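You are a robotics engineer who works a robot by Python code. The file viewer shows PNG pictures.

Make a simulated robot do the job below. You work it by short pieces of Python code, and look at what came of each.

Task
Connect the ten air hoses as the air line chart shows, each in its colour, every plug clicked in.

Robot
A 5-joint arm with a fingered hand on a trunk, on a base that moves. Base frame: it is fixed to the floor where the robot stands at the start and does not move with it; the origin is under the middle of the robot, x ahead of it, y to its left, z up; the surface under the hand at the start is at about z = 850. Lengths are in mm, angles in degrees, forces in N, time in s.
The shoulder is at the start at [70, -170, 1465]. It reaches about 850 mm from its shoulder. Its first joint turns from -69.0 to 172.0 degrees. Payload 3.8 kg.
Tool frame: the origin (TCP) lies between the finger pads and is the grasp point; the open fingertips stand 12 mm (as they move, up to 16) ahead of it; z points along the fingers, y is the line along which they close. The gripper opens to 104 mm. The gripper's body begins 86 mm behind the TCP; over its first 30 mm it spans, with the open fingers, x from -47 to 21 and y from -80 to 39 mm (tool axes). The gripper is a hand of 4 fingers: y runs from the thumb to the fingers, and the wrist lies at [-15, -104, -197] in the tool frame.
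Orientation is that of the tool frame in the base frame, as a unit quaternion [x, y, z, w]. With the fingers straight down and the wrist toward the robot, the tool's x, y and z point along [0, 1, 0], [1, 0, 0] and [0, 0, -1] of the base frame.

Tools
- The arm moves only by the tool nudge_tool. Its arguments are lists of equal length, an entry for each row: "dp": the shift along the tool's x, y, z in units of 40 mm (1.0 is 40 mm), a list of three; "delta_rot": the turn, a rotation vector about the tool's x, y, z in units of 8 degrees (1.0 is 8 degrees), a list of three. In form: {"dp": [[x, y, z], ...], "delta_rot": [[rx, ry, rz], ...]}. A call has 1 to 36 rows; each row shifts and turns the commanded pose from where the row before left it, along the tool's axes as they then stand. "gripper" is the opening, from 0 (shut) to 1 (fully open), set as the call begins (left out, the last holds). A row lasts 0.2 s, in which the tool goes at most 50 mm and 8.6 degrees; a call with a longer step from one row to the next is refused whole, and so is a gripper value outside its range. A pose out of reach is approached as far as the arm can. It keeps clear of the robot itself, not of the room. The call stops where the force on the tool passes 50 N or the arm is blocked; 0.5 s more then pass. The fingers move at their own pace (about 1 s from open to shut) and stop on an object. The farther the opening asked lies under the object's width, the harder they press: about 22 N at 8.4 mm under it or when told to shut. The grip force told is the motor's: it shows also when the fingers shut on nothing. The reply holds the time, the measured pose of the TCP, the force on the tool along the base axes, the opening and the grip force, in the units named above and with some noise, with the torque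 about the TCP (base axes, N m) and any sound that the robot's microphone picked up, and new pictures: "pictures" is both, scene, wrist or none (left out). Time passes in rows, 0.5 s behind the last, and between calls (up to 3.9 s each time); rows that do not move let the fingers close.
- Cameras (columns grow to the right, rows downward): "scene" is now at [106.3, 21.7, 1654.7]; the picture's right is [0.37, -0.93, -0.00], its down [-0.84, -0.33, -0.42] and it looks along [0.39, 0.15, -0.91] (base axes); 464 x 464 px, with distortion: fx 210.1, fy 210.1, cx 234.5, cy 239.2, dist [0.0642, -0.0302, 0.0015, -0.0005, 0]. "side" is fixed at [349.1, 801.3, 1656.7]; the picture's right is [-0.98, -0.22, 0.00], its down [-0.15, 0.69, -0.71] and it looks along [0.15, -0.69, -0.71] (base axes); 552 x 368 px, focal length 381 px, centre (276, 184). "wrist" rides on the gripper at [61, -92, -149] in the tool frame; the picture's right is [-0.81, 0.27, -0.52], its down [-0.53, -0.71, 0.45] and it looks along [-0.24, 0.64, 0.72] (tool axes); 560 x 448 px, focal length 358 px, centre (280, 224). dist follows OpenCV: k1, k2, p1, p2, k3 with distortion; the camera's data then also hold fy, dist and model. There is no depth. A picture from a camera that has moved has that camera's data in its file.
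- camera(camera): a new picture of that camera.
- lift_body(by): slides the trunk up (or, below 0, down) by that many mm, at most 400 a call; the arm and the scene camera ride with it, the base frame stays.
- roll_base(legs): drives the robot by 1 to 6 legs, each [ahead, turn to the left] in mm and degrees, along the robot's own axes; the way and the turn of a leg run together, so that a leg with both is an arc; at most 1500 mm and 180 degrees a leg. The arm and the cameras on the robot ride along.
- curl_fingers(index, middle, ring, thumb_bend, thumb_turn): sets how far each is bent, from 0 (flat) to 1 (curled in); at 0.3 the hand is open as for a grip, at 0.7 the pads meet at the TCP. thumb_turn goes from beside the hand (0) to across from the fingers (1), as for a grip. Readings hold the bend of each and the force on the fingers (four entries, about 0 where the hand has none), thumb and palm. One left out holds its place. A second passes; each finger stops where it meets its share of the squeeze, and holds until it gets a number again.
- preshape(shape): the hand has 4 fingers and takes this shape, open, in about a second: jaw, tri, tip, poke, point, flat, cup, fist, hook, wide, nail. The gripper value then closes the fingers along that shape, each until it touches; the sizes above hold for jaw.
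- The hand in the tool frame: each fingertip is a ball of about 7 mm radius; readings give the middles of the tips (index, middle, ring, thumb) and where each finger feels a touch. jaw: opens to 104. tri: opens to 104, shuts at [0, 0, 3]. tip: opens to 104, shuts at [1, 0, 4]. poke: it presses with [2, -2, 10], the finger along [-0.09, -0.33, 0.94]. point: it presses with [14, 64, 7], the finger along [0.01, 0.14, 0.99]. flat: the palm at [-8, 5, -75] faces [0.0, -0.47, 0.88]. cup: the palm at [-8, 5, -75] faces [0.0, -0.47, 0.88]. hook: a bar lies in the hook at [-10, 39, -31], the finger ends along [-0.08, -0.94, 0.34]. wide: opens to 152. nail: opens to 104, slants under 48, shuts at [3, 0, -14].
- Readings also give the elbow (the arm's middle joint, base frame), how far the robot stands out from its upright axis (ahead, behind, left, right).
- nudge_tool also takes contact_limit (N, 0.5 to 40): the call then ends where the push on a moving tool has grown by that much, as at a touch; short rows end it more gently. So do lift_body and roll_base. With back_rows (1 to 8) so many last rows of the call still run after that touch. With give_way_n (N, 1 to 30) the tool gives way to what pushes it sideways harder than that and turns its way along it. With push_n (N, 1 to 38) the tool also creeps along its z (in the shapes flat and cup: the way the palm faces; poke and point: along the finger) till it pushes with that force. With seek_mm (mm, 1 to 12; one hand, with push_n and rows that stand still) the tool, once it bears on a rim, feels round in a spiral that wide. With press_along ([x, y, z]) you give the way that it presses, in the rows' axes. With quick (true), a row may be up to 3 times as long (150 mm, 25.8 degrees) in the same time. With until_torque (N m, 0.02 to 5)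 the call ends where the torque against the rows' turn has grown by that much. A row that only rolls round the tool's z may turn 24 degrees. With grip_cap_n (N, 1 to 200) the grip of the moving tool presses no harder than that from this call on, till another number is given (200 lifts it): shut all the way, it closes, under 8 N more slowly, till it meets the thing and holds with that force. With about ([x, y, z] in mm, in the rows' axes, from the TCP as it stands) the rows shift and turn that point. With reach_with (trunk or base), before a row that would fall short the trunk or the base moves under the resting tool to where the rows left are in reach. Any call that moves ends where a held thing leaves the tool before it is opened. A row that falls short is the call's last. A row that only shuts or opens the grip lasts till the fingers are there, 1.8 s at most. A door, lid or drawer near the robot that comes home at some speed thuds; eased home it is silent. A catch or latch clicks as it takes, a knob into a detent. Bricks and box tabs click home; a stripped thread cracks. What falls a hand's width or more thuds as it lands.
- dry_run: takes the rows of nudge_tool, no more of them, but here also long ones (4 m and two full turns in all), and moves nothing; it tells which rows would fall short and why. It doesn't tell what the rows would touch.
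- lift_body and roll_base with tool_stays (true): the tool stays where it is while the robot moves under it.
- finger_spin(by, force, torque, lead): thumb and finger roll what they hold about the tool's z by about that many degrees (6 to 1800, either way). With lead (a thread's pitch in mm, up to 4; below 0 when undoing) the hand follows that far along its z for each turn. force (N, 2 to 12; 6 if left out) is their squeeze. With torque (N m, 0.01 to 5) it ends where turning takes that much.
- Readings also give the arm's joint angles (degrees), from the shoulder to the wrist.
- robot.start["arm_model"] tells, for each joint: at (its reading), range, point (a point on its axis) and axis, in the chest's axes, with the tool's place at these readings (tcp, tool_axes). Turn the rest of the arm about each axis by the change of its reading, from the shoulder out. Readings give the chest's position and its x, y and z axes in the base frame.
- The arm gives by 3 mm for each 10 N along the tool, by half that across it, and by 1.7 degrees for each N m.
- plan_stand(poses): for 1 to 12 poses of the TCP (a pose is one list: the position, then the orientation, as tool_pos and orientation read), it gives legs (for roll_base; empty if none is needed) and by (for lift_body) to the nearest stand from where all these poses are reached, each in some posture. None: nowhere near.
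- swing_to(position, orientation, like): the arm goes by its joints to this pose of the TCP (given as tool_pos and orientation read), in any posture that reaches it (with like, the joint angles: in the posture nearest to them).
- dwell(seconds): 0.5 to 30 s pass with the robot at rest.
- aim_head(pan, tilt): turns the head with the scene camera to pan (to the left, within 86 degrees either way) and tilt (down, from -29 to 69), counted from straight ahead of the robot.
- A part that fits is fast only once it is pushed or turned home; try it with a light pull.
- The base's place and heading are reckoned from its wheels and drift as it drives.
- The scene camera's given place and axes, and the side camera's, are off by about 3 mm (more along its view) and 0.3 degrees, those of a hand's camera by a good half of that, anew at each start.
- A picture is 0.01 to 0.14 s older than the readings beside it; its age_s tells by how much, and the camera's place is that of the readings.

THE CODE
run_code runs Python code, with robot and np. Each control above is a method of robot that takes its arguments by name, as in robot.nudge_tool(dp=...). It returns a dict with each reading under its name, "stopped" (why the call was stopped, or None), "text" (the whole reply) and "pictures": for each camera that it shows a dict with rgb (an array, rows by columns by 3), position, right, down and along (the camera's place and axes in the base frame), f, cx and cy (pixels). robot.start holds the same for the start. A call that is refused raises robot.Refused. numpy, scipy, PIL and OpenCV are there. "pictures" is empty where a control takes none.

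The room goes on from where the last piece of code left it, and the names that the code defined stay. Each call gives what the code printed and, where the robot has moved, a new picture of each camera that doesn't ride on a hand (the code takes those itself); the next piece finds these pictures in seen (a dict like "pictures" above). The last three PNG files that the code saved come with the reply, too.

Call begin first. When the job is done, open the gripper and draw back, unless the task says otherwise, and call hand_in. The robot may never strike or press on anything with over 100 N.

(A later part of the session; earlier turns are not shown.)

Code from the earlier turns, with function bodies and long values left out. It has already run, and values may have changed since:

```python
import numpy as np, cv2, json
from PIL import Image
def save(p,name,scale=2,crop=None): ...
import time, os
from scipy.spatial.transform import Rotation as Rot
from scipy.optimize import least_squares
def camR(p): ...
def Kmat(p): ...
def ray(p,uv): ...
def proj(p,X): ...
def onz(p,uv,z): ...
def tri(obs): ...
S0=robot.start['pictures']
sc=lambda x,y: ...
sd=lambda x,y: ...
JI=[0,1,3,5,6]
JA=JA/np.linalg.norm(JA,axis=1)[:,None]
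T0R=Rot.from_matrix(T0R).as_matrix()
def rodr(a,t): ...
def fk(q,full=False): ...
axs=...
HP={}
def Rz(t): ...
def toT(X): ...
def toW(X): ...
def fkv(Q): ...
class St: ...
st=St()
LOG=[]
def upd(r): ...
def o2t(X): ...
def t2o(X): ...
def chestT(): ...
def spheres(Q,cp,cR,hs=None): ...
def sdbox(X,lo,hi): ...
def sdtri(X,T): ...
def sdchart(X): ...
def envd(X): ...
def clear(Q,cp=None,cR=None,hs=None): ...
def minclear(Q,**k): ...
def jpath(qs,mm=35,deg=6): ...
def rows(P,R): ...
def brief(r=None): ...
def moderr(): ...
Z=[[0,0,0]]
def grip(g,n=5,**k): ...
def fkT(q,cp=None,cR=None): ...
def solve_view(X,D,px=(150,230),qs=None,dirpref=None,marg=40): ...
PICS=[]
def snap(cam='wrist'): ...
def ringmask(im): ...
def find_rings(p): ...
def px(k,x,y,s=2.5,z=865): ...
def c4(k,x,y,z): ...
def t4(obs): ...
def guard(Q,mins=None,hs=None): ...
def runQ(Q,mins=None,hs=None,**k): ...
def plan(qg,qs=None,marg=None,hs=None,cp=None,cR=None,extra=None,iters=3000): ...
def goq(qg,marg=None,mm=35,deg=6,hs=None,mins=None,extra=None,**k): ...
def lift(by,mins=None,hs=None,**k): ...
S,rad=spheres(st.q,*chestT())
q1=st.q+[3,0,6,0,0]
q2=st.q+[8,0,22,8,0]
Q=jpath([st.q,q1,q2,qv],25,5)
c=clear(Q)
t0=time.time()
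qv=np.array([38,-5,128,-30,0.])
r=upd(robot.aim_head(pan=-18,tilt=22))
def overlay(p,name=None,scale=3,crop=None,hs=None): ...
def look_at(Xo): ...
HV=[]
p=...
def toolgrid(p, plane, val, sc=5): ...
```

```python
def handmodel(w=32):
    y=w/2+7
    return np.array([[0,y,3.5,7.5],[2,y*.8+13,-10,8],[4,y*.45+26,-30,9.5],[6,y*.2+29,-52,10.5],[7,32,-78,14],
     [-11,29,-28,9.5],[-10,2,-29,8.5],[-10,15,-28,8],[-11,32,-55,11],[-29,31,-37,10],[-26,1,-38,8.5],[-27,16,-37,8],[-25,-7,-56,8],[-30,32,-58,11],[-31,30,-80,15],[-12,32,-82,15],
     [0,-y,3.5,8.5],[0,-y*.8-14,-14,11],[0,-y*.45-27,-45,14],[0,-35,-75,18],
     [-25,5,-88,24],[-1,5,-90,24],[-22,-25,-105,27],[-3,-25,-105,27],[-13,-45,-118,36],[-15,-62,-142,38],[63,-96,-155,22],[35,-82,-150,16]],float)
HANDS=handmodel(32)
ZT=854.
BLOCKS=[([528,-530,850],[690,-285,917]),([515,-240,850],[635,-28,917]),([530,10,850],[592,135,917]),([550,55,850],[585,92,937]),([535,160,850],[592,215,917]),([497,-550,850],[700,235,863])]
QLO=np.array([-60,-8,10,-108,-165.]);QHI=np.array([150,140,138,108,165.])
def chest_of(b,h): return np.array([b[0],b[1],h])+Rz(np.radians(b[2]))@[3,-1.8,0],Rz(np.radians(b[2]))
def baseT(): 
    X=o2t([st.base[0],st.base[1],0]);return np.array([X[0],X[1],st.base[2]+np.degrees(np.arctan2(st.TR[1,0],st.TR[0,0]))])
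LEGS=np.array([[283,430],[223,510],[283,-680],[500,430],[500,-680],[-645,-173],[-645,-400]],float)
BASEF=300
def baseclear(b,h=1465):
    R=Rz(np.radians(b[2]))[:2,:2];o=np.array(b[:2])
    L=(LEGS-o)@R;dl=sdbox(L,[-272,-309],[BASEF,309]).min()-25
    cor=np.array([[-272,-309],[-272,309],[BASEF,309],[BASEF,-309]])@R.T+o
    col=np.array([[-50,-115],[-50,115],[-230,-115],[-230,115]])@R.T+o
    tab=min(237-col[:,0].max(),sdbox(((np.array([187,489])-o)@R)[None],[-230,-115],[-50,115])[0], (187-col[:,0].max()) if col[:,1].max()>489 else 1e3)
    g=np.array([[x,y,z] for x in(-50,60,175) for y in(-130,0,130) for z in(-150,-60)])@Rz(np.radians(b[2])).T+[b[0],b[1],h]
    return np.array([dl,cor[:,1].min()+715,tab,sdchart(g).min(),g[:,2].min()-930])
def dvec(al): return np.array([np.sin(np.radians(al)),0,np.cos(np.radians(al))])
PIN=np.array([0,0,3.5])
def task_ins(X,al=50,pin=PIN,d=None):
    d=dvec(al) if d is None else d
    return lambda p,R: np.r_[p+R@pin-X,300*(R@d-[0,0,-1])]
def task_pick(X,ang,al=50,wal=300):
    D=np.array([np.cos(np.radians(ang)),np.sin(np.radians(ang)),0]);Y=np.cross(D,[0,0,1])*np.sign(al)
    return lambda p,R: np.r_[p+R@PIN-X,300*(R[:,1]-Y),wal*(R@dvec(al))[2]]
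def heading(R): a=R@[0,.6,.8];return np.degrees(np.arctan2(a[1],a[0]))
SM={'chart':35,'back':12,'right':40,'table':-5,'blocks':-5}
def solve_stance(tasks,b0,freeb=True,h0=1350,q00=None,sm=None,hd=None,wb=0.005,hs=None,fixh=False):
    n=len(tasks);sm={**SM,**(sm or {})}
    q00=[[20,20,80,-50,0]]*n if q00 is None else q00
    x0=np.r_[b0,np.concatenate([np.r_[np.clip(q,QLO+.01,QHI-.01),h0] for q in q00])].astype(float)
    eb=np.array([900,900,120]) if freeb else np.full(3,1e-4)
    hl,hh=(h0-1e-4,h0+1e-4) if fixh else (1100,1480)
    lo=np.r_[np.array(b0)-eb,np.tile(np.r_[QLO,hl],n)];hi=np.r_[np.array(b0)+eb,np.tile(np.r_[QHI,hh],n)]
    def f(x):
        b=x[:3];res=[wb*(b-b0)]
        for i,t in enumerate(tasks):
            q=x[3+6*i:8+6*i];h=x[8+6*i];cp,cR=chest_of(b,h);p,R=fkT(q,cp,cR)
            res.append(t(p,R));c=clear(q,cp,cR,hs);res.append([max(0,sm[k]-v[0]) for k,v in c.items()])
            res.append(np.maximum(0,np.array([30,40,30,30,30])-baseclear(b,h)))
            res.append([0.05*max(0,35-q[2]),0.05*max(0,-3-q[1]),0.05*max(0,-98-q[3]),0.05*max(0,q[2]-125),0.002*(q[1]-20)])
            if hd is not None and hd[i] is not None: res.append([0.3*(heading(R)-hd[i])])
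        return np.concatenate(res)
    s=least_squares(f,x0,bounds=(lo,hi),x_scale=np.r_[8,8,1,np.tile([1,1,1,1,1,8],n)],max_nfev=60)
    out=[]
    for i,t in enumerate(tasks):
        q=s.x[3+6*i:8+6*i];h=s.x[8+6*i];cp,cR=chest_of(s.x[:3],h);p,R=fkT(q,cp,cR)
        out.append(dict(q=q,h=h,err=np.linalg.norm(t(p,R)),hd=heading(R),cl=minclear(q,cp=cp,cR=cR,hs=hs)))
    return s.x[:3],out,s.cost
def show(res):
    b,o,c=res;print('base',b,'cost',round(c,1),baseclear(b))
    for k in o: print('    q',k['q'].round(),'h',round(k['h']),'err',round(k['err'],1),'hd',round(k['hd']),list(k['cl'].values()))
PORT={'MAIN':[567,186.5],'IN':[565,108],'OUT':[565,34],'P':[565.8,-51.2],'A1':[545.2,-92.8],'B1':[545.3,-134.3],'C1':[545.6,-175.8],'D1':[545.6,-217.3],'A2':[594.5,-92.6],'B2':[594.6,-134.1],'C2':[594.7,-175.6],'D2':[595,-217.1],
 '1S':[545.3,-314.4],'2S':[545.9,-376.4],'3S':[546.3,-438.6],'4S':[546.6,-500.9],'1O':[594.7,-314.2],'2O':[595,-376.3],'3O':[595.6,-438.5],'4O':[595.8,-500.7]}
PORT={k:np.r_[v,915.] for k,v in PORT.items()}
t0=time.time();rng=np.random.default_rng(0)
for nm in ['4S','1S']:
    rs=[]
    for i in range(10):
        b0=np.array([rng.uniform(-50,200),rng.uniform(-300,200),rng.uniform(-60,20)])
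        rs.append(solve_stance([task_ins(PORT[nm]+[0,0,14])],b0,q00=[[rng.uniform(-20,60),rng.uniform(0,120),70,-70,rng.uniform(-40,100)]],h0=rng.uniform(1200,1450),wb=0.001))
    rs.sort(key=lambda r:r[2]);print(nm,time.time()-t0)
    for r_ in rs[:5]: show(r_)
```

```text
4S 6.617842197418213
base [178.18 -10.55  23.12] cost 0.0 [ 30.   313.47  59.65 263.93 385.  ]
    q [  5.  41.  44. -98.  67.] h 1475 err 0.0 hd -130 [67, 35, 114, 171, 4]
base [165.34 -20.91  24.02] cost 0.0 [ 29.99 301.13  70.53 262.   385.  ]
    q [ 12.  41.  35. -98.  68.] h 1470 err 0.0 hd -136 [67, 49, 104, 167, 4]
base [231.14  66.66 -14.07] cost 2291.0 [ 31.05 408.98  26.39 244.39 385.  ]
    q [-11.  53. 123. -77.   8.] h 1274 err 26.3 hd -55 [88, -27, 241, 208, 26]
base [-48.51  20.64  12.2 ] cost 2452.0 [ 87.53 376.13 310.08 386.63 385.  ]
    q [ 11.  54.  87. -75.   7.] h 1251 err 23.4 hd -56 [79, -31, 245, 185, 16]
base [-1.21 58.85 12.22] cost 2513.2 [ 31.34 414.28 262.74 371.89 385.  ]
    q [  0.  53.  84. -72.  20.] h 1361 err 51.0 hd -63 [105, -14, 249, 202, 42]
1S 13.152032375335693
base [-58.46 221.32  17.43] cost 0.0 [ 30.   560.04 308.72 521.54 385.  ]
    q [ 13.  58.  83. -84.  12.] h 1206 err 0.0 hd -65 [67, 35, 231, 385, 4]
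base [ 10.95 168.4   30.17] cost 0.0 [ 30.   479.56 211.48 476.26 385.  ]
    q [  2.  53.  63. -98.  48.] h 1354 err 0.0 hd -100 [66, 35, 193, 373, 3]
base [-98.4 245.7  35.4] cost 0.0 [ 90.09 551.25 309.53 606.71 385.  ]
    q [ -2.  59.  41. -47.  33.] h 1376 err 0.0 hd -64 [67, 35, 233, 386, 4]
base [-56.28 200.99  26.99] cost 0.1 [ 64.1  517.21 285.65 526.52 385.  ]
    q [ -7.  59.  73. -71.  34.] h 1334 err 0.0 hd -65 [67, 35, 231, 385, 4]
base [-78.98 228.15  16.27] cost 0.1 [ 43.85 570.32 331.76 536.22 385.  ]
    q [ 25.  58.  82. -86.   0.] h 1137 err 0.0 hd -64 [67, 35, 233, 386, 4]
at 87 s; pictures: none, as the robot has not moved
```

```python
AT=T0R.T@JA[4]
def wrist_solve(Q3,d,Dc):
    # choose j6,j7 so that tool vector d points along Dc (chest frame, n x 3)
    n=len(Q3);Q=np.c_[Q3,np.zeros((n,2))];_,R0,_=fkv(Q);a0=R0@AT;Q[:,3]=90;_,R1,_=fkv(Q);a1=R1@AT
    A=(a0*Dc).sum(1);B=(a1*Dc).sum(1);c=AT@d;m=np.hypot(A,B);okk=m>abs(c);out=[];idx=[]
    for s in(1,-1):
        j6=np.degrees(np.arctan2(B,A)+s*np.arccos(np.clip(c/m,-1,1)));j6=(j6+180)%360-180
        Q=np.c_[Q3,j6,np.zeros(n)];_,R,_=fkv(Q);a=R@AT;v=R@d
        v=v-(v*a).sum(1)[:,None]*a;w_=Dc-(Dc*a).sum(1)[:,None]*a
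        Q[:,4]=np.degrees(np.arctan2((np.cross(v,w_)*a).sum(1),(v*w_).sum(1)))
        g=okk&(Q>=QLO).all(1)&(Q<=QHI).all(1);out.append(Q[g]);idx.append(np.where(g)[0])
    return np.vstack(out),np.concatenate(idx)
def baseclear_v(B,H):
    th=np.radians(B[:,2]);c,s=np.cos(th),np.sin(th)
    def tow(P): P=np.array(P,float);return np.stack([B[:,0,None]+c[:,None]*P[:,0]-s[:,None]*P[:,1],B[:,1,None]+s[:,None]*P[:,0]+c[:,None]*P[:,1]],-1)
    D=LEGS[None]-B[:,None,:2];L=np.stack([c[:,None]*D[...,0]+s[:,None]*D[...,1],-s[:,None]*D[...,0]+c[:,None]*D[...,1]],-1)
    dl=sdbox(L,[-272,-309],[BASEF,309]).min(1)-25
    cor=tow([[-272,-309],[-272,309],[BASEF,309],[BASEF,-309]]);col=tow([[-50,-115],[-50,115],[-230,-115],[-230,115]])
    tab=(np.where(col[...,1]>440,187,237)-col[...,0]).min(1)
    G=np.array([[x,y,z] for x in(-50,60,175) for y in(-130,0,130) for z in(-150,-60)]);g=np.concatenate([tow(G[:,:2]),(H[:,None]+G[:,2])[...,None]],-1)
    return np.stack([dl,cor[...,1].min(1)+715,tab,sdchart(g).min(1),H-150-930],1)
def eval_st(Q,TH_,X,pin=PIN,hs=None):
    p,R,_=fkv(Q);p=p+R@pin+[3,-1.8,0];th=np.radians(TH_);c,s=np.cos(th),np.sin(th)
    rot=lambda P:np.stack([c.reshape((-1,)+(1,)*(P.ndim-2))*P[...,0]-s.reshape((-1,)+(1,)*(P.ndim-2))*P[...,1],s.reshape((-1,)+(1,)*(P.ndim-2))*P[...,0]+c.reshape((-1,)+(1,)*(P.ndim-2))*P[...,1],P[...,2]],-1)
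    O=X-rot(p);B=np.c_[O[:,:2],TH_];H=O[:,2];bc=baseclear_v(B,H).min(1);g=(bc>20)&(H<1485)
    Q,B,H,bc,O,c,s,R=Q[g],B[g],H[g],bc[g],O[g],c[g],s[g],R[g]
    S,rad=spheres(Q,np.array([3,-1.8,0]),np.eye(3),hs);S=rot(S)+O[:,None,:];cl={k:(v-rad).min(1) for k,v in envd(S).items()}
    a=rot(R@AT);return dict(Q=Q,B=B,H=H,bc=bc,hd=np.degrees(np.arctan2(a[:,1],a[:,0])),**cl)
def sample_ins(X,al,n=150000,seed=0,d=None,pin=PIN):
    rng=np.random.default_rng(seed);Q3=rng.uniform([-55,-6,20],[110,135,132],(n,3))
    Q,_=wrist_solve(Q3,dvec(al) if d is None else d,np.tile([0,0,-1.],(n,1)));return eval_st(Q,rng.uniform(-100,100,len(Q)),np.array(X,float),pin)
def rep(o,g,n=6,key=None):
    idx=np.where(g)[0];print('  feasible',len(idx))
    if key is not None: idx=idx[np.argsort(-key[idx])]
    for i in idx[:n]: print('    B',o['B'][i].round(),'h',o['H'][i].round(),'q',o['Q'][i].round(),'hd',o['hd'][i].round(),'bc',o['bc'][i].round(),[round(o[k][i]) for k in('chart','back','right','blocks','table')])
t0=time.time()
for al in [50,-35,-50,20,0]:
    o=sample_ins(PORT['4S']+[0,0,14],al);g=(o['chart']>25)&(o['back']>25)&(o['right']>30)&(o['blocks']>0);print('alpha',al,time.time()-t0);rep(o,g,8,o['chart'])
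    if g.any(): print('  hd range',np.percentile(o['hd'][g],[0,25,50,75,100]))
```

```text
alpha 50 5.703305721282959
  feasible 11
    B [193. -24.  20.] h 1466.0 q [  19.   40.   27. -101.   72.] hd -149.0 bc 52.0 [64, 84, 153, 3, 66]
    B [ 97. -96.  35.] h 1482.0 q [ 17.  41.  22. -93.  70.] hd -131.0 bc 115.0 [57, 114, 171, 3, 66]
    B [171. -37.  21.] h 1448.0 q [  22.   41.   26. -104.   72.] hd -150.0 bc 63.0 [55, 82, 152, 3, 66]
    B [230. -13.  16.] h 1478.0 q [  11.   38.   40. -104.   72.] hd -146.0 bc 23.0 [51, 88, 157, 3, 66]
    B [173. -38.  24.] h 1485.0 q [  9.  39.  39. -99.  70.] hd -134.0 bc 48.0 [47, 106, 168, 3, 66]
    B [181. -20.  20.] h 1449.0 q [  18.   41.   32. -105.   70.] hd -147.0 bc 55.0 [44, 86, 156, 3, 66]
    B [  67. -155.   39.] h 1480.0 q [ 18.  39.  26. -98.  72.] hd -128.0 bc 137.0 [43, 118, 172, 3, 66]
    B [120. -80.  30.] h 1478.0 q [ 13.  40.  34. -99.  70.] hd -131.0 bc 85.0 [41, 112, 170, 3, 66]
  hd range [-150.42 -146.24 -134.46 -131.01 -122.28]
alpha -35 9.042630910873413
  feasible 19
    B [  80. -294.   18.] h 1154.0 q [-51. 131.  83.  77.  89.] hd 128.0 bc 43.0 [68, 120, 39, 4, 67]
    B [ 154. -233.    6.] h 1173.0 q [-52. 134.  91.  71.  85.] hd 121.0 bc 36.0 [66, 132, 42, 4, 67]
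    B [ 143. -237.    5.] h 1122.0 q [-44. 134.  91.  75.  92.] hd 118.0 bc 21.0 [59, 139, 33, 4, 67]
    B [  75. -292.   17.] h 1120.0 q [-49. 135.  80.  84.  87.] hd 133.0 bc 40.0 [53, 111, 54, 4, 67]
    B [  94. -213.   10.] h 1127.0 q [-53. 135.  74.  88.  84.] hd 127.0 bc 47.0 [49, 122, 60, 4, 67]
    B [228.   0.  -0.] h 1467.0 q [  36.   27.   21. -105. -160.] hd -177.0 bc 59.0 [48, 91, 171, 3, 66]
    B [195.   4.   4.] h 1449.0 q [  37.   30.   21. -106. -163.] hd -173.0 bc 76.0 [46, 94, 178, 3, 66]
    B [189. -35.   4.] h 1472.0 q [  36.   26.   21. -105. -159.] hd -172.0 bc 89.0 [46, 95, 179, 3, 66]
  hd range [-176.68 -152.96  117.26  127.27  132.85]
alpha -50 13.698304653167725
  feasible 10
    B [203.   0.  16.] h 1469.0 q [  23.   34.   23. -103. -154.] hd -157.0 bc 49.0 [45, 89, 197, 3, 66]
    B [141. -93.  23.] h 1479.0 q [  24.   30.   24. -106. -149.] hd -152.0 bc 95.0 [43, 100, 199, 3, 66]
    B [128. -55.  23.] h 1444.0 q [  27.   35.   22. -108. -153.] hd -154.0 bc 59.0 [38, 96, 198, 3, 66]
    B [  93. -295.   23.] h 1156.0 q [-54. 122.  77.  87.  98.] hd 131.0 bc 29.0 [38, 93, 37, 4, 67]
    B [  97. -304.   23.] h 1148.0 q [-53. 124.  80.  87.  98.] hd 133.0 bc 22.0 [35, 90, 32, 4, 67]
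    B [206.  -5.  16.] h 1474.0 q [  15.   33.   37. -107. -155.] hd -152.0 bc 48.0 [33, 100, 199, 3, 66]
    B [  70. -151.   33.] h 1465.0 q [  25.   32.   23. -106. -151.] hd -143.0 bc 147.0 [29, 121, 202, 3, 66]
    B [ 98. -41.  27.] h 1423.0 q [  27.   39.   21. -106. -158.] hd -150.0 bc 56.0 [27, 105, 200, 3, 66]
  hd range [-157.09 -151.82 -148.62 -137.48  133.  ]
alpha 20 16.789765119552612
  feasible 59
    B [  -6. -159.   27.] h 1463.0 q [ 36.  36.  22. -95. 102.] hd -137.0 bc 157.0 [47, 132, 157, 3, 66]
    B [110.   1.  12.] h 1465.0 q [ 31.  38.  28. -93.  96.] hd -145.0 bc 50.0 [46, 128, 155, 3, 66]
    B [ 76. -55.  16.] h 1478.0 q [ 29.  36.  31. -94.  98.] hd -140.0 bc 79.0 [43, 131, 156, 3, 66]
    B [98.  5. 13.] h 1445.0 q [ 33.  39.  26. -94.  95.] hd -146.0 bc 39.0 [42, 127, 155, 3, 66]
    B [171.  15.   2.] h 1458.0 q [  34.   34.   30. -101.  105.] hd -162.0 bc 77.0 [42, 127, 153, 3, 66]
    B [180.  64.   2.] h 1412.0 q [  39.   39.   25. -102.  101.] hd -165.0 bc 29.0 [41, 128, 153, 3, 66]
    B [109.  12.  11.] h 1434.0 q [ 35.  39.  25. -97.  97.] hd -151.0 bc 43.0 [41, 126, 154, 3, 66]
    B [121. -42.   6.] h 1454.0 q [  40.   31.   22. -102.  112.] hd -166.0 bc 119.0 [41, 129, 153, 3, 66]
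  hd range [-177.38 -145.45 -121.24  107.06  175.93]
alpha 0 19.427701950073242
  feasible 46
    B [ -16. -284.   20.] h 1201.0 q [-52. 130.  78.  63.  52.] hd 111.0 bc 48.0 [52, 197, 59, 4, 67]
    B [ -38. -288.   23.] h 1195.0 q [-52. 128.  74.  66.  53.] hd 110.0 bc 37.0 [47, 199, 63, 4, 67]
    B [ -32. -274.   19.] h 1161.0 q [-50. 131.  73.  70.  54.] hd 111.0 bc 59.0 [38, 197, 71, 4, 67]
    B [  89. -112.    3.] h 1482.0 q [  42.   20.   22. -100.  155.] hd -170.0 bc 193.0 [37, 148, 146, 3, 66]
    B [116.  25.   2.] h 1412.0 q [  45.   33.   23. -103.  140.] hd -169.0 bc 65.0 [36, 149, 149, 3, 66]
    B [120. -74.  -2.] h 1477.0 q [  41.   21.   25. -102.  154.] hd -174.0 bc 163.0 [36, 146, 139, 3, 66]
    B [173.  -8.  -6.] h 1481.0 q [ 40.  24.  24. -99. 149.] hd -176.0 bc 103.0 [36, 145, 136, 3, 66]
    B [  52. -148.    7.] h 1465.0 q [  43.   20.   24. -104.  155.] hd -167.0 bc 212.0 [36, 150, 153, 3, 66]
  hd range [-175.7  -159.73 -138.    107.35  178.71]
at 87 s; pictures: none, as the robot has not moved
```

```python
PL0={}
for n,a,b in [('Fk1',(716,507),(804,938)),('Fb',(661,515),(714,950)),('Fo',(631,581),(564,1072)),('Fk2',(557,488),(509,888)),('Bb1',(328,460),(293,845)),('Bk1',(301,533),(234,988)),('Bo',(303,390),(243,720)),('Bb2',(289,285),(233,538)),('Bk2',(251,355),(175,658)),('Bb3',(206,452),(100,833))]:
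    Rr=o2t(onz(S0['side'],sd(*a),861));Ll=o2t(onz(S0['side'],sd(*b),861));PL0[n]=(Ll,Rr);print(n,Ll,Rr,np.linalg.norm(Ll-Rr))
_PC={}
def sample_pick(X,ang,al=50,n=40000):
    if (al,n) not in _PC:
        rng=np.random.default_rng(0);Q3=rng.uniform([-58,-6,20],[110,140,132],(n,3))
        up=np.sign(al)*np.array([np.cos(np.radians(al)),0,-np.sin(np.radians(al))])
        Q,_=wrist_solve(Q3,up,np.tile([0,0,1.],(n,1)));_,R,_=fkv(Q);d=R@dvec(al);_PC[(al,n)]=Q,np.degrees(np.arctan2(d[:,1],d[:,0]))
    Q,a=_PC[(al,n)];th=(ang-a+180)%360-180;g=np.abs(th)<110
    return eval_st(Q[g],th[g],np.array(X,float))
for n,(Ll,Rr) in PL0.items():
    for X,ang in [(Ll,90),(Rr,-90)]:
        o=sample_pick(np.r_[X[:2],863],ang);g=(o['chart']>25)&(o['back']>0)&(o['right']>30)&(o['blocks']>0)&(o['table']>-3)
        print(n,ang,end='');rep(o,g,1,np.minimum(o['bc'],o['chart']))
```

```text
Fk1 [263.57 315.34 861.  ] [ 263.9  -152.52  861.  ] 467.86218603331906
Fb [331.12 325.63 861.  ] [ 321.57 -139.65  861.  ] 465.3765899096615
Fo [444.52 414.05 861.  ] [360.03 -46.26 861.  ] 467.9960040180068
Fk2 [480.43 278.3  861.  ] [ 425.85 -179.34  861.  ] 460.88001146191215
Bb1 [649.45 243.93 861.  ] [ 669.52 -220.72  861.  ] 465.0829034131238
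Bk1 [677.29 359.25 861.  ] [ 685.06 -107.82  861.  ] 467.138999640362
Bo [707.38 123.81 861.  ] [ 710.88 -343.9   861.  ] 467.7188555399718
Bb2 [752.04 -99.64 861.  ] [ 755.1  -566.08  861.  ] 466.4533958533392
Bk2 [779.38  55.88 861.  ] [ 780.89 -411.63  861.  ] 467.51163639042164
Bb3 [803.39 235.54 861.  ] [ 802.64 -232.03  861.  ] 467.575311768195
Fk1 90  feasible 4668
    B [-485.  394.   68.] h 1361.0 q [-26.  57.  26.  38. 126.] hd 40.0 bc 281.0 [403, 532, 842, 193, 1]
Fk1 -90  feasible 88
    B [ -80. -221.   41.] h 1482.0 q [  30.   -3.   22. -104. -122.] hd -140.0 bc 83.0 [75, 427, 348, 125, 1]
Fb 90  feasible 4869
    B [-455.  358.   74.] h 1330.0 q [-27.  60.  21.  39. 132.] hd 40.0 bc 250.0 [392, 465, 852, 128, 1]
Fb -90  feasible 74
    B [ -22. -208.   41.] h 1482.0 q [  30.   -3.   22. -104. -122.] hd -140.0 bc 96.0 [88, 369, 361, 82, 1]
Fo 90  feasible 5298
    B [-165.   75.   34.] h 1377.0 q [ 28.  -6.  50. -26.  48.] hd 40.0 bc 240.0 [372, 351, 624, 98, 1]
Fo -90  feasible 58
    B [-54. -44.  40.] h 1469.0 q [  32.    5.   22. -106. -131.] hd -140.0 bc 237.0 [181, 331, 522, 63, 0]
Fk2 90  feasible 4940
    B [-81. -32.  37.] h 1458.0 q [ 21.  -3.  44. -13.  50.] hd 40.0 bc 239.0 [257, 316, 525, 2, 1]
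Fk2 -90  feasible 59
    B [  12. -177.   40.] h 1469.0 q [  32.    5.   22. -106. -131.] hd -140.0 bc 127.0 [48, 265, 388, 17, 0]
Bb1 90  feasible 0
Bb1 -90  feasible 0
Bk1 90  feasible 2989
    B [ -7. -54.  42.] h 1316.0 q [ 51.   1.  21. -19.  55.] hd 40.0 bc 205.0 [214, 119, 516, 28, 0]
Bk1 -90  feasible 0
Bo 90  feasible 0
Bo -90  feasible 0
Bb2 90  feasible 66
    B [107.  54.  61.] h 1438.0 q [-24.  46.  23.  45. 111.] hd 40.0 bc 54.0 [55, 44, 427, 13, 1]
Bb2 -90  feasible 0
Bk2 90  feasible 447
    B [  5. -12.  79.] h 1376.0 q [-21.  55.  24.  29. 129.] hd 40.0 bc 128.0 [124, 17, 582, 38, 1]
Bk2 -90  feasible 0
Bb3 90  feasible 0
Bb3 -90  feasible 0
at 87 s; pictures: none, as the robot has not moved
```

```python
CAMp0=np.mean([p['tR'].T@(p['position']-p['tp']) for p in PICS],0);CAMR0=Rot.from_matrix([camR(p)@p['tR'] for p in PICS]).mean().as_matrix()
print(CAMp0,np.std([p['tR'].T@(p['position']-p['tp']) for p in PICS],0))
for p in PICS: p['Rc']=Rot.from_matrix(camR(p)).as_matrix()
def match(p,TR=None,Tt=None,thr=14):
    if 'rings' not in p: p['rings']=find_rings(p)
    out=[]
    for o in p['rings']:
        X=o2t(onz(p,o['uv']+0.5,915));n=min(PORT,key=lambda n:np.linalg.norm(PORT[n][:2]-X[:2]))
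        if np.linalg.norm(PORT[n][:2]-X[:2])<thr: out.append((n,o['uv']+0.5))
    return out
OBS=[(k,n,uv) for k in range(len(PICS)) for n,uv in match(PICS[k])]
names=sorted({n for _,n,_ in OBS});print(names,len(OBS))
def ba_f(x):
    dR=Rot.from_rotvec(x[3:6]/1000).as_matrix();res=[x[:3]/2*0.3,x[3:6]/4*0.3];P=x[6:6+3*len(names)].reshape(-1,3);E=x[6+3*len(names):].reshape(-1,6)
    res.append((E/[.5,.5,.5,1,1,1]*0.3).ravel())
    for k,n,uv in OBS:
        p=PICS[k];c=dR@(p['Rc']@(t2o(P[names.index(n)])-p['position'])-x[:3]);c=c+E[k,:3]+np.cross(E[k,3:]/1000,c)
        res.append(358.3*c[:2]/c[2]+[280,224]-uv)
    res.append((P[:,2]-P[:,2].mean())*0.15)
    return np.concatenate(res)
s=least_squares(ba_f,np.r_[np.zeros(6),np.array([PORT[n] for n in names]).ravel(),np.zeros(6*len(PICS))],loss='soft_l1',f_scale=0.5)
print(s.x[:6],np.sqrt(np.mean(s.fun**2)));print(s.x[6+3*len(names):].reshape(-1,6))
for n,X in zip(names,s.x[6:6+3*len(names)].reshape(-1,3)): print(n,X,sum(o[1]==n for o in OBS))
save(HP[(0,30)],'a.png',5,(280,150,420,340));save(S0['side'],'b.png',6,(130,0,260,130))
```

```text
[  62.49  -91.45 -150.5 ] [0.74 1.1  1.09]
['1O', '1S', '2O', '2S', '3O', '3S', '4O', '4S', 'A1', 'A2', 'B1', 'B2', 'C1', 'C2', 'D1', 'D2', 'OUT', 'P'] 46
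[-1.02  1.38  0.82 -0.83  1.69 -2.14] 0.0871240259965931
[[ 0.04 -0.1   0.15  0.18  0.05 -0.13]
 [ 0.07  0.4   0.02 -0.45  0.07 -0.18]
 [-0.18 -0.15 -0.15  0.17 -0.28  0.04]
 [ 0.41  0.1  -0.06 -0.33  0.47 -0.12]
 [-0.81 -0.5   0.19  0.44 -0.74  0.15]
 [ 0.37  0.13 -0.2  -0.07  0.5   0.11]]
1O [ 595.17 -312.8   910.8 ] 1
1S [ 545.36 -313.02  910.8 ] 1
2O [ 595.47 -375.47  910.88] 3
2S [ 545.73 -375.7   910.87] 3
3O [ 595.7  -438.35  910.9 ] 3
3S [ 545.97 -438.44  910.79] 2
4O [ 595.95 -500.96  910.8 ] 1
4S [ 546.15 -501.36  910.49] 2
A1 [544.93 -91.4  910.82] 4
A2 [594.83 -91.19 910.63] 4
B1 [ 544.98 -133.22  910.97] 4
B2 [ 594.71 -133.12  910.99] 5
C1 [ 545.26 -174.99  910.85] 4
C2 [ 595.   -174.91  910.8 ] 2
D1 [ 545.26 -216.78  910.93] 2
D2 [ 595.16 -216.73  910.8 ] 1
OUT [563.59  36.42 910.8 ] 1
P [565.85 -49.33 910.53] 3
at 87 s; pictures: a.png, b.png
```

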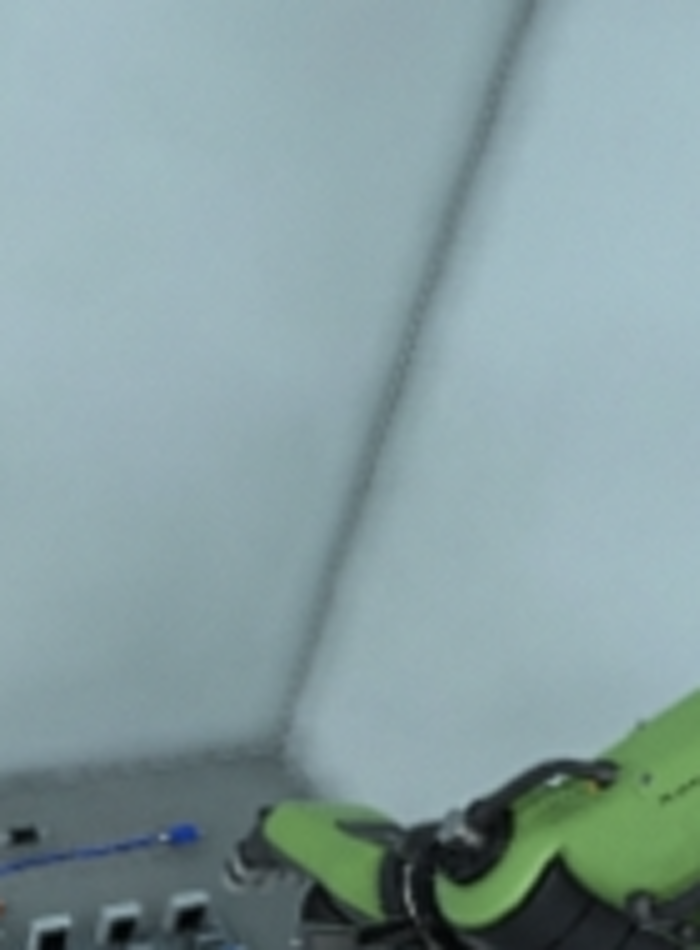

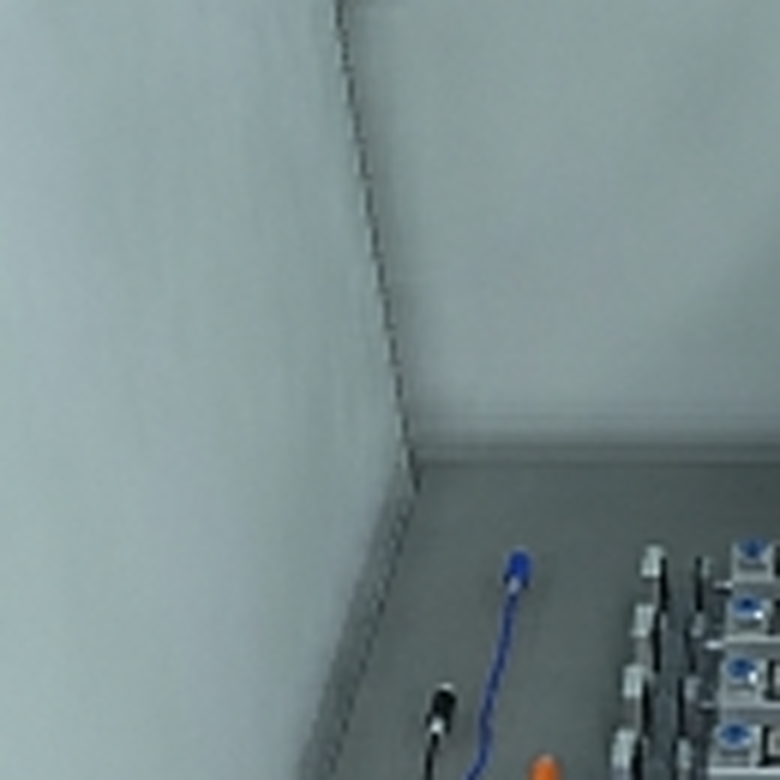

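```python
for p in PICS:
    pf,Rf=fk(p['q']);pf=pf+p['cp']
    print(p['tR'].T@(p['position']-p['tp']),np.degrees(Rot.from_matrix(CAMR0.T@p['Rc']@p['tR']).as_rotvec()),'| fk',Rf.T@(p['position']-pf),np.degrees(Rot.from_matrix(CAMR0.T@p['Rc']@Rf).as_rotvec()),'| tool-fk',Rf.T@(p['tp']-pf))
BA0=s.x.copy()
for n,X in zip(names,s.x[6:6+3*len(names)].reshape(-1,3)): PORT[n]=np.r_[X[:2],910.8]
for n in('MAIN','IN'): PORT[n]=PORT[n]+[0,2,-4.2]
# wall corner: intersect two vertical planes
def line2(p,uv):
    o,v=ray(p,uv);o=o2t(o);v=st.TR@v;return o[:2],v[:2]/np.linalg.norm(v[:2])
for ua,ub in [((280+530/5,150+10/5),(130+340/6,10/6)),((280+370/5,150+480/5),(130+385/6,300/6)),((280+300/5,150+690/5),(130+405/6,420/6))]:
    o1,d1=line2(HP[(0,30)],ua);o2,d2=line2(S0['side'],ub);t=np.linalg.solve(np.c_[d1,-d2],o2-o1);print(o1+d1*t[0])
print([o2t(onz(S0['side'],(130+x/6,y/6),850)) for x,y in [(415,500),(335,770),(600,462)]])
```

```text
[  61.78  -92.03 -150.  ] [ 0.02 -0.04 -0.04] | fk [  61.32  -92.61 -149.1 ] [ 0.06 -0.05  0.06] | tool-fk [-0.29 -0.37  0.84]
[  61.88  -93.   -150.49] [-0.04  0.    0.05] | fk [  62.42  -92.32 -149.52] [-0.03  0.02  0.06] | tool-fk [0.5  0.71 0.93]
[  63.08  -91.05 -152.34] [-0.07 -0.02 -0.1 ] | fk [  63.15  -92.59 -150.6 ] [ 0.13 -0.04  0.04] | tool-fk [ 0.33 -0.87  1.44]
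[  61.95  -89.96 -151.44] [-0.02 -0.13 -0.09] | fk [  62.1   -91.81 -151.7 ] [ 0. -0.  0.] | tool-fk [-0.03 -1.66 -0.45]
[  63.82  -90.3  -149.07] [0.08 0.06 0.  ] | fk [  64.11  -91.09 -150.16] [ 0.07 -0.04  0.03] | tool-fk [ 0.57 -0.8  -0.96]
[  62.44  -92.38 -149.7 ] [0.03 0.14 0.17] | fk [  61.69  -92.61 -150.57] [-0.01 -0.    0.07] | tool-fk [-0.56 -0.48 -0.64]
[ 854.25 -743.77]
[ 855.18 -744.89]
[ 853.88 -742.19]
[array([ 837.87, -667.87,  850.  ]), array([ 836.82, -364.41,  850.  ]), array([ 717.46, -720.39,  850.  ])]
at 87 s; pictures: none, as the robot has not moved
```

```python
def ba2(src):
    poses=[]
    for p in PICS:
        if src=='cam': poses.append((p['position'],p['Rc']))
        elif src=='tool': poses.append((p['tp']+p['tR']@CAMp0,CAMR0@p['tR'].T))
        elif src=='mix': poses.append((p['tp']+p['Rc'].T@CAMR0@CAMp0,p['Rc']))
        else:
            pf,Rf=fk(p['q']);poses.append((pf+p['cp']+Rf@CAMp0,CAMR0@Rf.T))
    def f(x):
        dR=Rot.from_rotvec(x[3:6]/1000).as_matrix();res=[x[:3]/2*0.1,x[3:6]/4*0.1];P=x[6:].reshape(-1,3)
        for k,n,uv in OBS:
            c=dR@(poses[k][1]@(t2o(P[names.index(n)])-poses[k][0])-x[:3]);res.append(358.3*c[:2]/c[2]+[280,224]-uv)
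        res.append((P[:,2]-P[:,2].mean())*0.5);return np.concatenate(res)
    s=least_squares(f,np.r_[np.zeros(6),np.array([PORT[n] for n in names]).ravel()]);print(src,np.sqrt(np.mean(s.fun**2)),s.x[:6],s.x[6:9],s.x[6+24:9+24])
for src in('cam','tool','mix','fk'): ba2(src)
for i in range(4):
    r=upd(robot.nudge_tool(dp=Z,delta_rot=Z,pictures='wrist'));w=r['pictures']['wrist'];print(r['tool_pos'],r['orientation'],w['position'],w['along']*100,r['joint angles'])
```

```text
cam 0.46215970568186093 [ 0.94 -0.37  0.76  4.9   7.42 -0.82] [ 595.12 -312.7   912.21] [544.3  -91.64 912.44]
tool 0.46303181617226097 [ 0.48 -0.97  2.26  1.28 11.98  0.45] [ 597.7  -312.19  905.4 ] [547.06 -88.43 906.07]
mix 0.4899322489759655 [ 0.21 -0.31  1.92 -1.25 10.46 -1.61] [ 598.15 -312.7   905.59] [547.15 -88.31 906.59]
fk 0.22924366224257894 [-1.18  3.29  1.65 -8.53  4.41 -3.18] [ 597.09 -313.39  906.91] [546.47 -90.27 907.17]
[396.9, -197.2, 1746.0] [0.239, -0.025, -0.482, 0.843] [ 397.6 -230.6 1563.4] [18.75 20.06 96.16] [45.1, -5.5, 0.0, 135.0, 0.0, -15.3, -150.4]
[396.9, -197.1, 1746.0] [0.239, -0.025, -0.482, 0.843] [ 397.6 -230.5 1563.4] [18.75 20.07 96.16] [45.1, -5.5, 0.0, 135.0, 0.0, -15.3, -150.4]
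[396.9, -197.1, 1746.0] [0.239, -0.025, -0.482, 0.843] [ 397.6 -230.5 1563.4] [18.75 20.07 96.16] [45.1, -5.5, 0.0, 135.0, 0.0, -15.3, -150.4]
[396.9, -197.1, 1746.0] [0.239, -0.025, -0.482, 0.843] [ 397.6 -230.5 1563.4] [18.75 20.07 96.16] [45.1, -5.5, 0.0, 135.0, 0.0, -15.3, -150.4]
at 89 s; pictures: scene, side
```

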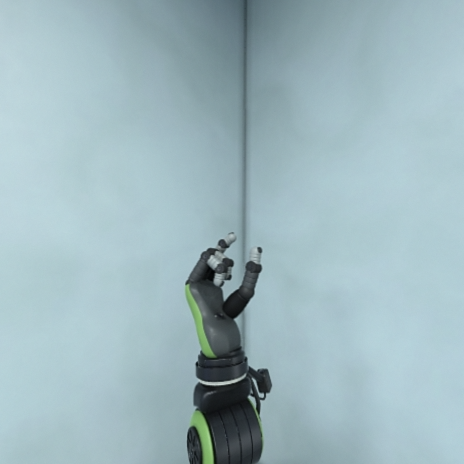

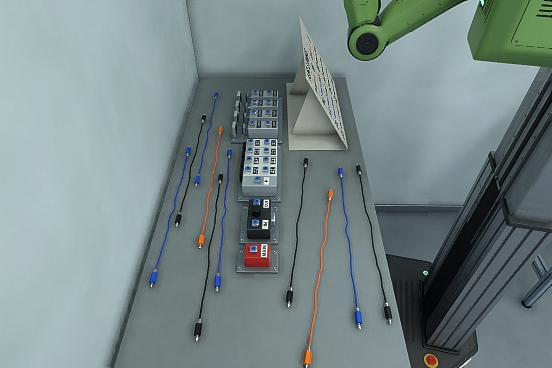

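```python
def logposes():
    out=[];last=None
    for l in LOG:
        q=np.array(l['joint angles'])[JI]
        if np.linalg.norm(l['force'])>3: continue
        if last is None or np.abs(q-last).max()>1: out.append(l);last=q
    return out
for l in logposes():
    q=np.array(l['joint angles'])[JI];p,R=fk(q);cR=Rot.from_matrix(np.array(l['chest axes']).T).as_matrix()
    print(q,np.array(l['tool_pos'])-(cR@p+l['chest position']),np.degrees(Rot.from_matrix(Rot.from_quat(l['orientation']).as_matrix()@(cR@R).T).as_rotvec()))
def envd(X):
    return {'table':sdbox(X,[237,-720,800],[840,1700,ZT]),'chart':sdchart(X),'back':852-X[...,0],'right':X[...,1]+738,'blocks':np.min([sdbox(X,*b) for b in BLOCKS],0)}
ZT=850.
BLOCKS=[([528,-530,850],[690,-285,913]),([515,-240,850],[635,-28,913]),([530,10,850],[592,135,913]),([550,55,850],[585,92,933]),([535,160,850],[592,215,913]),([497,-550,850],[700,-270,859]),([497,-255,850],[645,235,859])]
def legs_path(b,legs,n=25):
    out=[np.array(b,float)]
    for a,t in legs:
        for i in range(n):
            x=out[-1].copy();th=np.radians(x[2]+t/n/2);x+=[a/n*np.cos(th),a/n*np.sin(th),t/n];out.append(x)
    return np.array(out)
def legs_clear(legs,b=None,q=None,h=None,hs=None):
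    b=baseT() if b is None else b;q=st.q if q is None else q;h=st.cp[2] if h is None else h
    B=legs_path(b,legs);bc=baseclear_v(B,np.full(len(B),h))
    S,rad=spheres(q,np.array([3,-1.8,h]),np.eye(3),hs);th=np.radians(B[:,2])[:,None];S=S[0]
    W=np.stack([B[:,0,None]+np.cos(th)*S[:,0]-np.sin(th)*S[:,1],B[:,1,None]+np.sin(th)*S[:,0]+np.cos(th)*S[:,1],S[:,2]+0*th],-1)
    cl={k:float((v-rad).min()) for k,v in envd(W).items()};cl['base']=float(bc.min());return cl
wrap=lambda a:(a+180)%360-180
def plan_base(bg,hs=None,q=None,h=None,b=None,m=40):
    b=baseT() if b is None else b;bg=np.array(bg,float);c=[]
    for s0 in [0,-80,-160,-250,-350,80]:
        for s1 in [0,60,120,200,300,400,-80]:
            p0=b[:2]+s0*np.array([np.cos(np.radians(b[2])),np.sin(np.radians(b[2]))]);p1=bg[:2]-s1*np.array([np.cos(np.radians(bg[2])),np.sin(np.radians(bg[2]))])
            d=p1-p0;L=np.linalg.norm(d);a=np.degrees(np.arctan2(d[1],d[0]))
            for sg in(1,-1):
                aa=wrap(a if sg>0 else a+180)
                legs=[[s0,0],[0,wrap(aa-b[2])],[sg*L,0],[0,wrap(bg[2]-aa)],[s1,0]];legs=[[float(x),float(y)] for x,y in legs if abs(x)>1 or abs(y)>0.2]
                c.append((sum(abs(x)+5*abs(y)+30 for x,y in legs),legs))
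    c.sort(key=lambda t:t[0]);m0=min(legs_clear([[0,0]],b,q,h,hs)['base'],legs_clear([[0,0]],bg,q,h,hs)['base'],m)-1
    for cost,legs in c:
        cl=legs_clear(legs,b,q,h,hs)
        if cl['base']>=m0 and min(v for k,v in cl.items() if k!='base')>=m: return legs,cl
    raise Exception('no base path')
def drive(legs,hs=None,m=30,**k):
    cl=legs_clear(legs,hs=hs)
    if min(v for kk,v in cl.items() if kk!='base')<m or cl['base']<15: raise Exception(f'drive guard {cl}')
    r=upd(robot.roll_base(legs=legs,**k));st.epoch+=1;brief();print('   base',baseT())
    if r['stopped']: raise Exception('base stopped')
    return r
QT=np.array([10,0,125,-70,40.])
print(baseT(),fk(QT)[0],plan_base([-170,80,35],q=QT))
```

```text
[-52.7 146.7 116.9 -26.6 146.7] [-0.57  0.43 -0.91] [ 0.03 -0.12 -0.1 ]
[ 14.8  20.1 105.2 -44.8  19.9] [0.17 1.96 0.37] [ 0.12  0.07 -0.13]
[  42.9   15.1   62.  -100.5   57.3] [-0.6   0.58 -0.71] [ 0.08 -0.02 -0.03]
[ 28.4  -4.8  81.7 -87.8  -8. ] [ 0.59  0.46 -0.96] [ 0.   -0.09 -0.09]
[ 22.9 -11.   92.8 -95.6   9.7] [-1.68 -0.11 -1.92] [-0.09 -0.03  0.04]
[ 18.4  -2.   80.7 -76.  -60. ] [-0.93  1.09  0.47] [ 0.1   0.05 -0.09]
[ 24.1  -5.4  74.4 -84.8 -56.9] [ 0.09 -0.83  0.27] [-0.04 -0.05 -0.19]
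[  24.1   -9.1   67.5 -103.2  -51. ] [0.7  0.44 0.74] [0.09 0.15 0.09]
[ 35.5  -5.9 104.4 -40.1  -0.2] [-1.   -1.14  0.74] [0.06 0.1  0.04]
[ 38.   -4.9 128.3 -30.6  -0.1] [0.68 0.4  1.02] [ 0.06 -0.05  0.05]
[ 44.9  -5.3 134.8 -14.4  29.8] [ 0.48 -0.16  0.18] [0.05 0.02 0.07]
[ 45.1  -4.9 135.1 -15.3 -59.5] [ 0.41  1.22 -1.2 ] [-0.14  0.08  0.06]
[  45.1   -5.4  135.1  -15.4 -150.5] [-0.92 -1.23  0.2 ] [ 0.   -0.09 -0.03]
[ -2.5    1.23 -11.7 ] [ 571.91 -135.3  -258.45] ([[-221.14053325788228, 0.0], [0.0, 46.56983695369422], [60.0, 0.0]], {'table': 252.88220174587684, 'chart': 65.97587381056536, 'back': 294.0419113834696, 'right': 410.17718503279536, 'blocks': 274.5934892781763, 'base': 75.67597749647996})
at 89 s; pictures: none, as the robot has not moved
```

```python
def bestpose(r=None):
    p,R=fk(st.q);p=st.cR@p+st.cp;R=st.cR@R
    return 0.85*p+0.15*st.p,(Rot.from_rotvec(0.2*Rot.from_matrix(st.R@R.T).as_rotvec())*Rot.from_matrix(R)).as_matrix()
def toolT():
    p,R=bestpose();return o2t(p),st.TR@R
o=sample_ins(PORT['D1']+[0,0,14],50,n=60000)
g=(o['chart']>50)&(o['back']>25)&(o['blocks']>0)&(o['bc']>50)&(o['Q'][:,2]>35)&(o['Q'][:,3]>-95)&(o['Q'][:,1]>-3)
for lo in range(-150,60,30):
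    print(lo,end='');rep(o,g&(o['hd']>lo)&(o['hd']<lo+30),3,np.minimum(o['chart'],o['bc']))
show(solve_stance([task_pick([331,326,859],90)],[-170,80,35],q00=[[10,10,70,-30,50]]))
show(solve_stance([task_pick([331,326,859],90),task_ins(PORT['D1']+[0,0,14])],[-170,280,35],q00=[[-10,0,100,-30,50],[0,50,70,-50,20]]))
```

```text
-150  feasible 0
-120  feasible 4
    B [  4. 137.  47.] h 1480.0 q [  1.  43.  41. -88.  64.] hd -100.0 bc 80.0 [64, 202, 493, 3, 66]
    B [-29. 137.  49.] h 1466.0 q [  2.  45.  38. -84.  61.] hd -96.0 bc 101.0 [62, 214, 495, 3, 66]
    B [-90. 201.  42.] h 1332.0 q [ 10.  56.  47. -91.  44.] hd -94.0 bc 106.0 [61, 220, 496, 3, 66]
-90  feasible 53
    B [-74.  74.  51.] h 1417.0 q [  1.  48.  52. -94.  57.] hd -89.0 bc 177.0 [59, 223, 498, 3, 66]
    B [-36. 132.  50.] h 1471.0 q [ -4.  46.  45. -82.  61.] hd -88.0 bc 108.0 [59, 224, 498, 3, 66]
    B [-66. 157.  44.] h 1400.0 q [ -2.  51.  56. -89.  52.] hd -86.0 bc 115.0 [58, 225, 499, 3, 66]
-60  feasible 0
-30  feasible 0
0  feasible 0
30  feasible 0
base [-167.49   75.96   40.9 ] cost 0.0 [226.92 379.31 366.97 544.93 385.  ]
    q [ -1.   1.  82. -29.  55.] h 1417 err 0.0 hd 41 [1, 353, 474, 667, 129]
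base [-149.78  263.29   46.81] cost 0.0 [ 92.76 568.49 337.16 668.09 385.  ]
    q [-27.  25.  91. -13.  83.] h 1439 err 0.0 hd 41 [1, 361, 474, 699, 129]
    q [-27.  62.  48. -34.  50.] h 1395 err 0.0 hd -43 [66, 42, 262, 512, 3]
at 89 s; pictures: none, as the robot has not moved
```

```python
t0=time.time()
CS={}
for c in '4321':
    res=solve_stance([task_ins(PORT[c+'S']+[0,0,14]),task_ins(PORT[c+'O']+[0,0,14])],[120,-50+(4-int(c))*30,28],q00=[[15,40,35,-95,70]]*2,h0=1450,sm={'chart':55,'back':50});CS[c]=res;print(c);show(res)
res=solve_stance([task_ins(PORT[c]+[0,0,14]) for c in ['4S','4O','1S','1O']],[120,-50,28],q00=[[15,40,35,-95,70]]*4,h0=1450,sm={'chart':50,'back':50});show(res)
print(time.time()-t0)
```

```text
4
base [149.57 -36.95  28.48] cost 0.5 [ 30.01 276.73  76.53 265.81 385.  ]
    q [ 17.  41.  20. -91.  69.] h 1477 err 0.0 hd -137 [66, 67, 111, 188, 3]
    q [  25.   48.   23. -104.   66.] h 1391 err 0.0 hd -144 [66, 55, 50, 181, 3]
3
base [129.68  -3.23  31.09] cost 0.6 [ 30.   306.7   90.76 300.71 385.  ]
    q [ 18.  41.  20. -92.  71.] h 1480 err 0.1 hd -136 [66, 67, 114, 252, 3]
    q [  27.   47.   20. -105.   67.] h 1389 err 0.1 hd -144 [66, 55, 50, 244, 3]
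2
base [88.34 91.32 35.99] cost 0.3 [ 30.   396.46 121.53 393.76 385.  ]
    q [  9.  44.  26. -83.  64.] h 1477 err 0.0 hd -118 [66, 55, 152, 326, 3]
    q [ 14.  49.  29. -91.  58.] h 1410 err 0.0 hd -120 [66, 55, 98, 326, 3]
1
base [67.06 83.6  38.39] cost 0.1 [ 59.38 387.49 137.71 403.22 385.  ]
    q [  8.  41.  35. -93.  67.] h 1480 err 0.0 hd -118 [66, 59, 154, 389, 3]
    q [  12.   46.   40. -100.   61.] h 1415 err 0.0 hd -117 [66, 55, 105, 390, 3]
base [107.45  58.02  35.21] cost 5.2 [ 29.99 363.73 104.1  360.94 385.  ]
    q [ 10.  49.  12. -66.  57.] h 1458 err 0.7 hd -114 [67, 49, 162, 203, 4]
    q [ 10.  52.  20. -71.  52.] h 1421 err 1.3 hd -110 [67, 49, 125, 205, 4]
    q [ 25.  39.  10. -93.  75.] h 1480 err 1.6 hd -140 [66, 67, 106, 374, 3]
    q [  25.   43.   22. -104.   71.] h 1422 err 0.0 hd -139 [66, 83, 59, 375, 3]
28.59461283683777
at 89 s; pictures: none, as the robot has not moved
```

```python
import matplotlib
matplotlib.use('Agg');import matplotlib.pyplot as plt
def pickmap(b,al=50,ax=None):
    sample_pick([400,0,860],90,al);Q,a=_PC[(al,40000)];cp,cR=chest_of(b,0);p,R,_=fkv(Q);X=(p+R@PIN)@cR.T+cp;H=859-X[:,2]
    g=(H>1100)&(H<1485)&(X[:,0]>250)&(X[:,0]<830);Q,a,X,H=Q[g],a[g],X[g],H[g]
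    S,rad=spheres(Q,cp,cR);S[...,2]+=H[:,None];c={k:(v-rad).min(1) for k,v in envd(S).items()}
    g=(c['chart']>25)&(c['back']>5)&(c['blocks']>3)&(c['table']>-3)&(Q[:,3]>-103)
    an=np.radians(a[g]+b[2]);k=slice(0,1500)
    ax.quiver(-X[g,1][k],X[g,0][k],-np.sin(an)[k],np.cos(an)[k],wrap(np.degrees(an))[k],cmap='hsv',clim=(-180,180),scale=45,width=0.002)
    for n,P in PORT.items(): ax.plot(-P[1],P[0],'k.')
    ax.set_aspect('equal');ax.set_xlim(-500,700);ax.set_ylim(230,850);ax.set_title(str(b)+str(al))
fig,axs=plt.subplots(2,1,figsize=(13,13));pickmap([130,-20,30],50,axs[0]);pickmap([80,90,36],50,axs[1]);plt.tight_layout();plt.savefig('a.png',dpi=100);plt.close()
```

```text
Traceback (most recent call last):
  File "code28", line 2, in <module>
    import matplotlib
ModuleNotFoundError: No module named 'matplotlib'
at 89 s; pictures: none, as the robot has not moved
```

```python
def mp(X): return (int(500-X[1]),int(870-X[0]))
def pickmap(b,al=50):
    sample_pick([400,0,860],90,al);Q,a=_PC[(al,40000)];cp,cR=chest_of(b,0);p,R,_=fkv(Q);X=(p+R@PIN)@cR.T+cp;H=859-X[:,2]
    g=(H>1100)&(H<1485)&(X[:,0]>250)&(X[:,0]<830);Q,a,X,H=Q[g],a[g],X[g],H[g]
    S,rad=spheres(Q,cp,cR);S[...,2]+=H[:,None];c={k:(v-rad).min(1) for k,v in envd(S).items()}
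    g=(c['chart']>25)&(c['back']>5)&(c['blocks']>3)&(c['table']>-3)&(Q[:,3]>-103)
    im=np.full((660,1240,3),255,np.uint8)
    for x,an in list(zip(X[g],a[g]+b[2]))[:1500]:
        col=cv2.cvtColor(np.uint8([[[(an%360)/2,255,200]]]),cv2.COLOR_HSV2RGB)[0,0].tolist();an=np.radians(an)
        cv2.arrowedLine(im,mp(x),mp(x+[18*np.cos(an),18*np.sin(an),0]),col,1,cv2.LINE_AA,0,0.3)
    for n,P in PORT.items(): cv2.circle(im,mp(P),6,(0,0,0),-1)
    for t in range(-700,900,100): cv2.putText(im,str(t),(500-t,655),0,0.4,(0,0,0));cv2.putText(im,str(t),(1200,870-t),0,0.4,(0,0,0))
    return im
Image.fromarray(np.vstack([pickmap([130,-20,30]),pickmap([80,90,36])])).save('a.png')
```

```text
at 89 s; pictures: a.png
```

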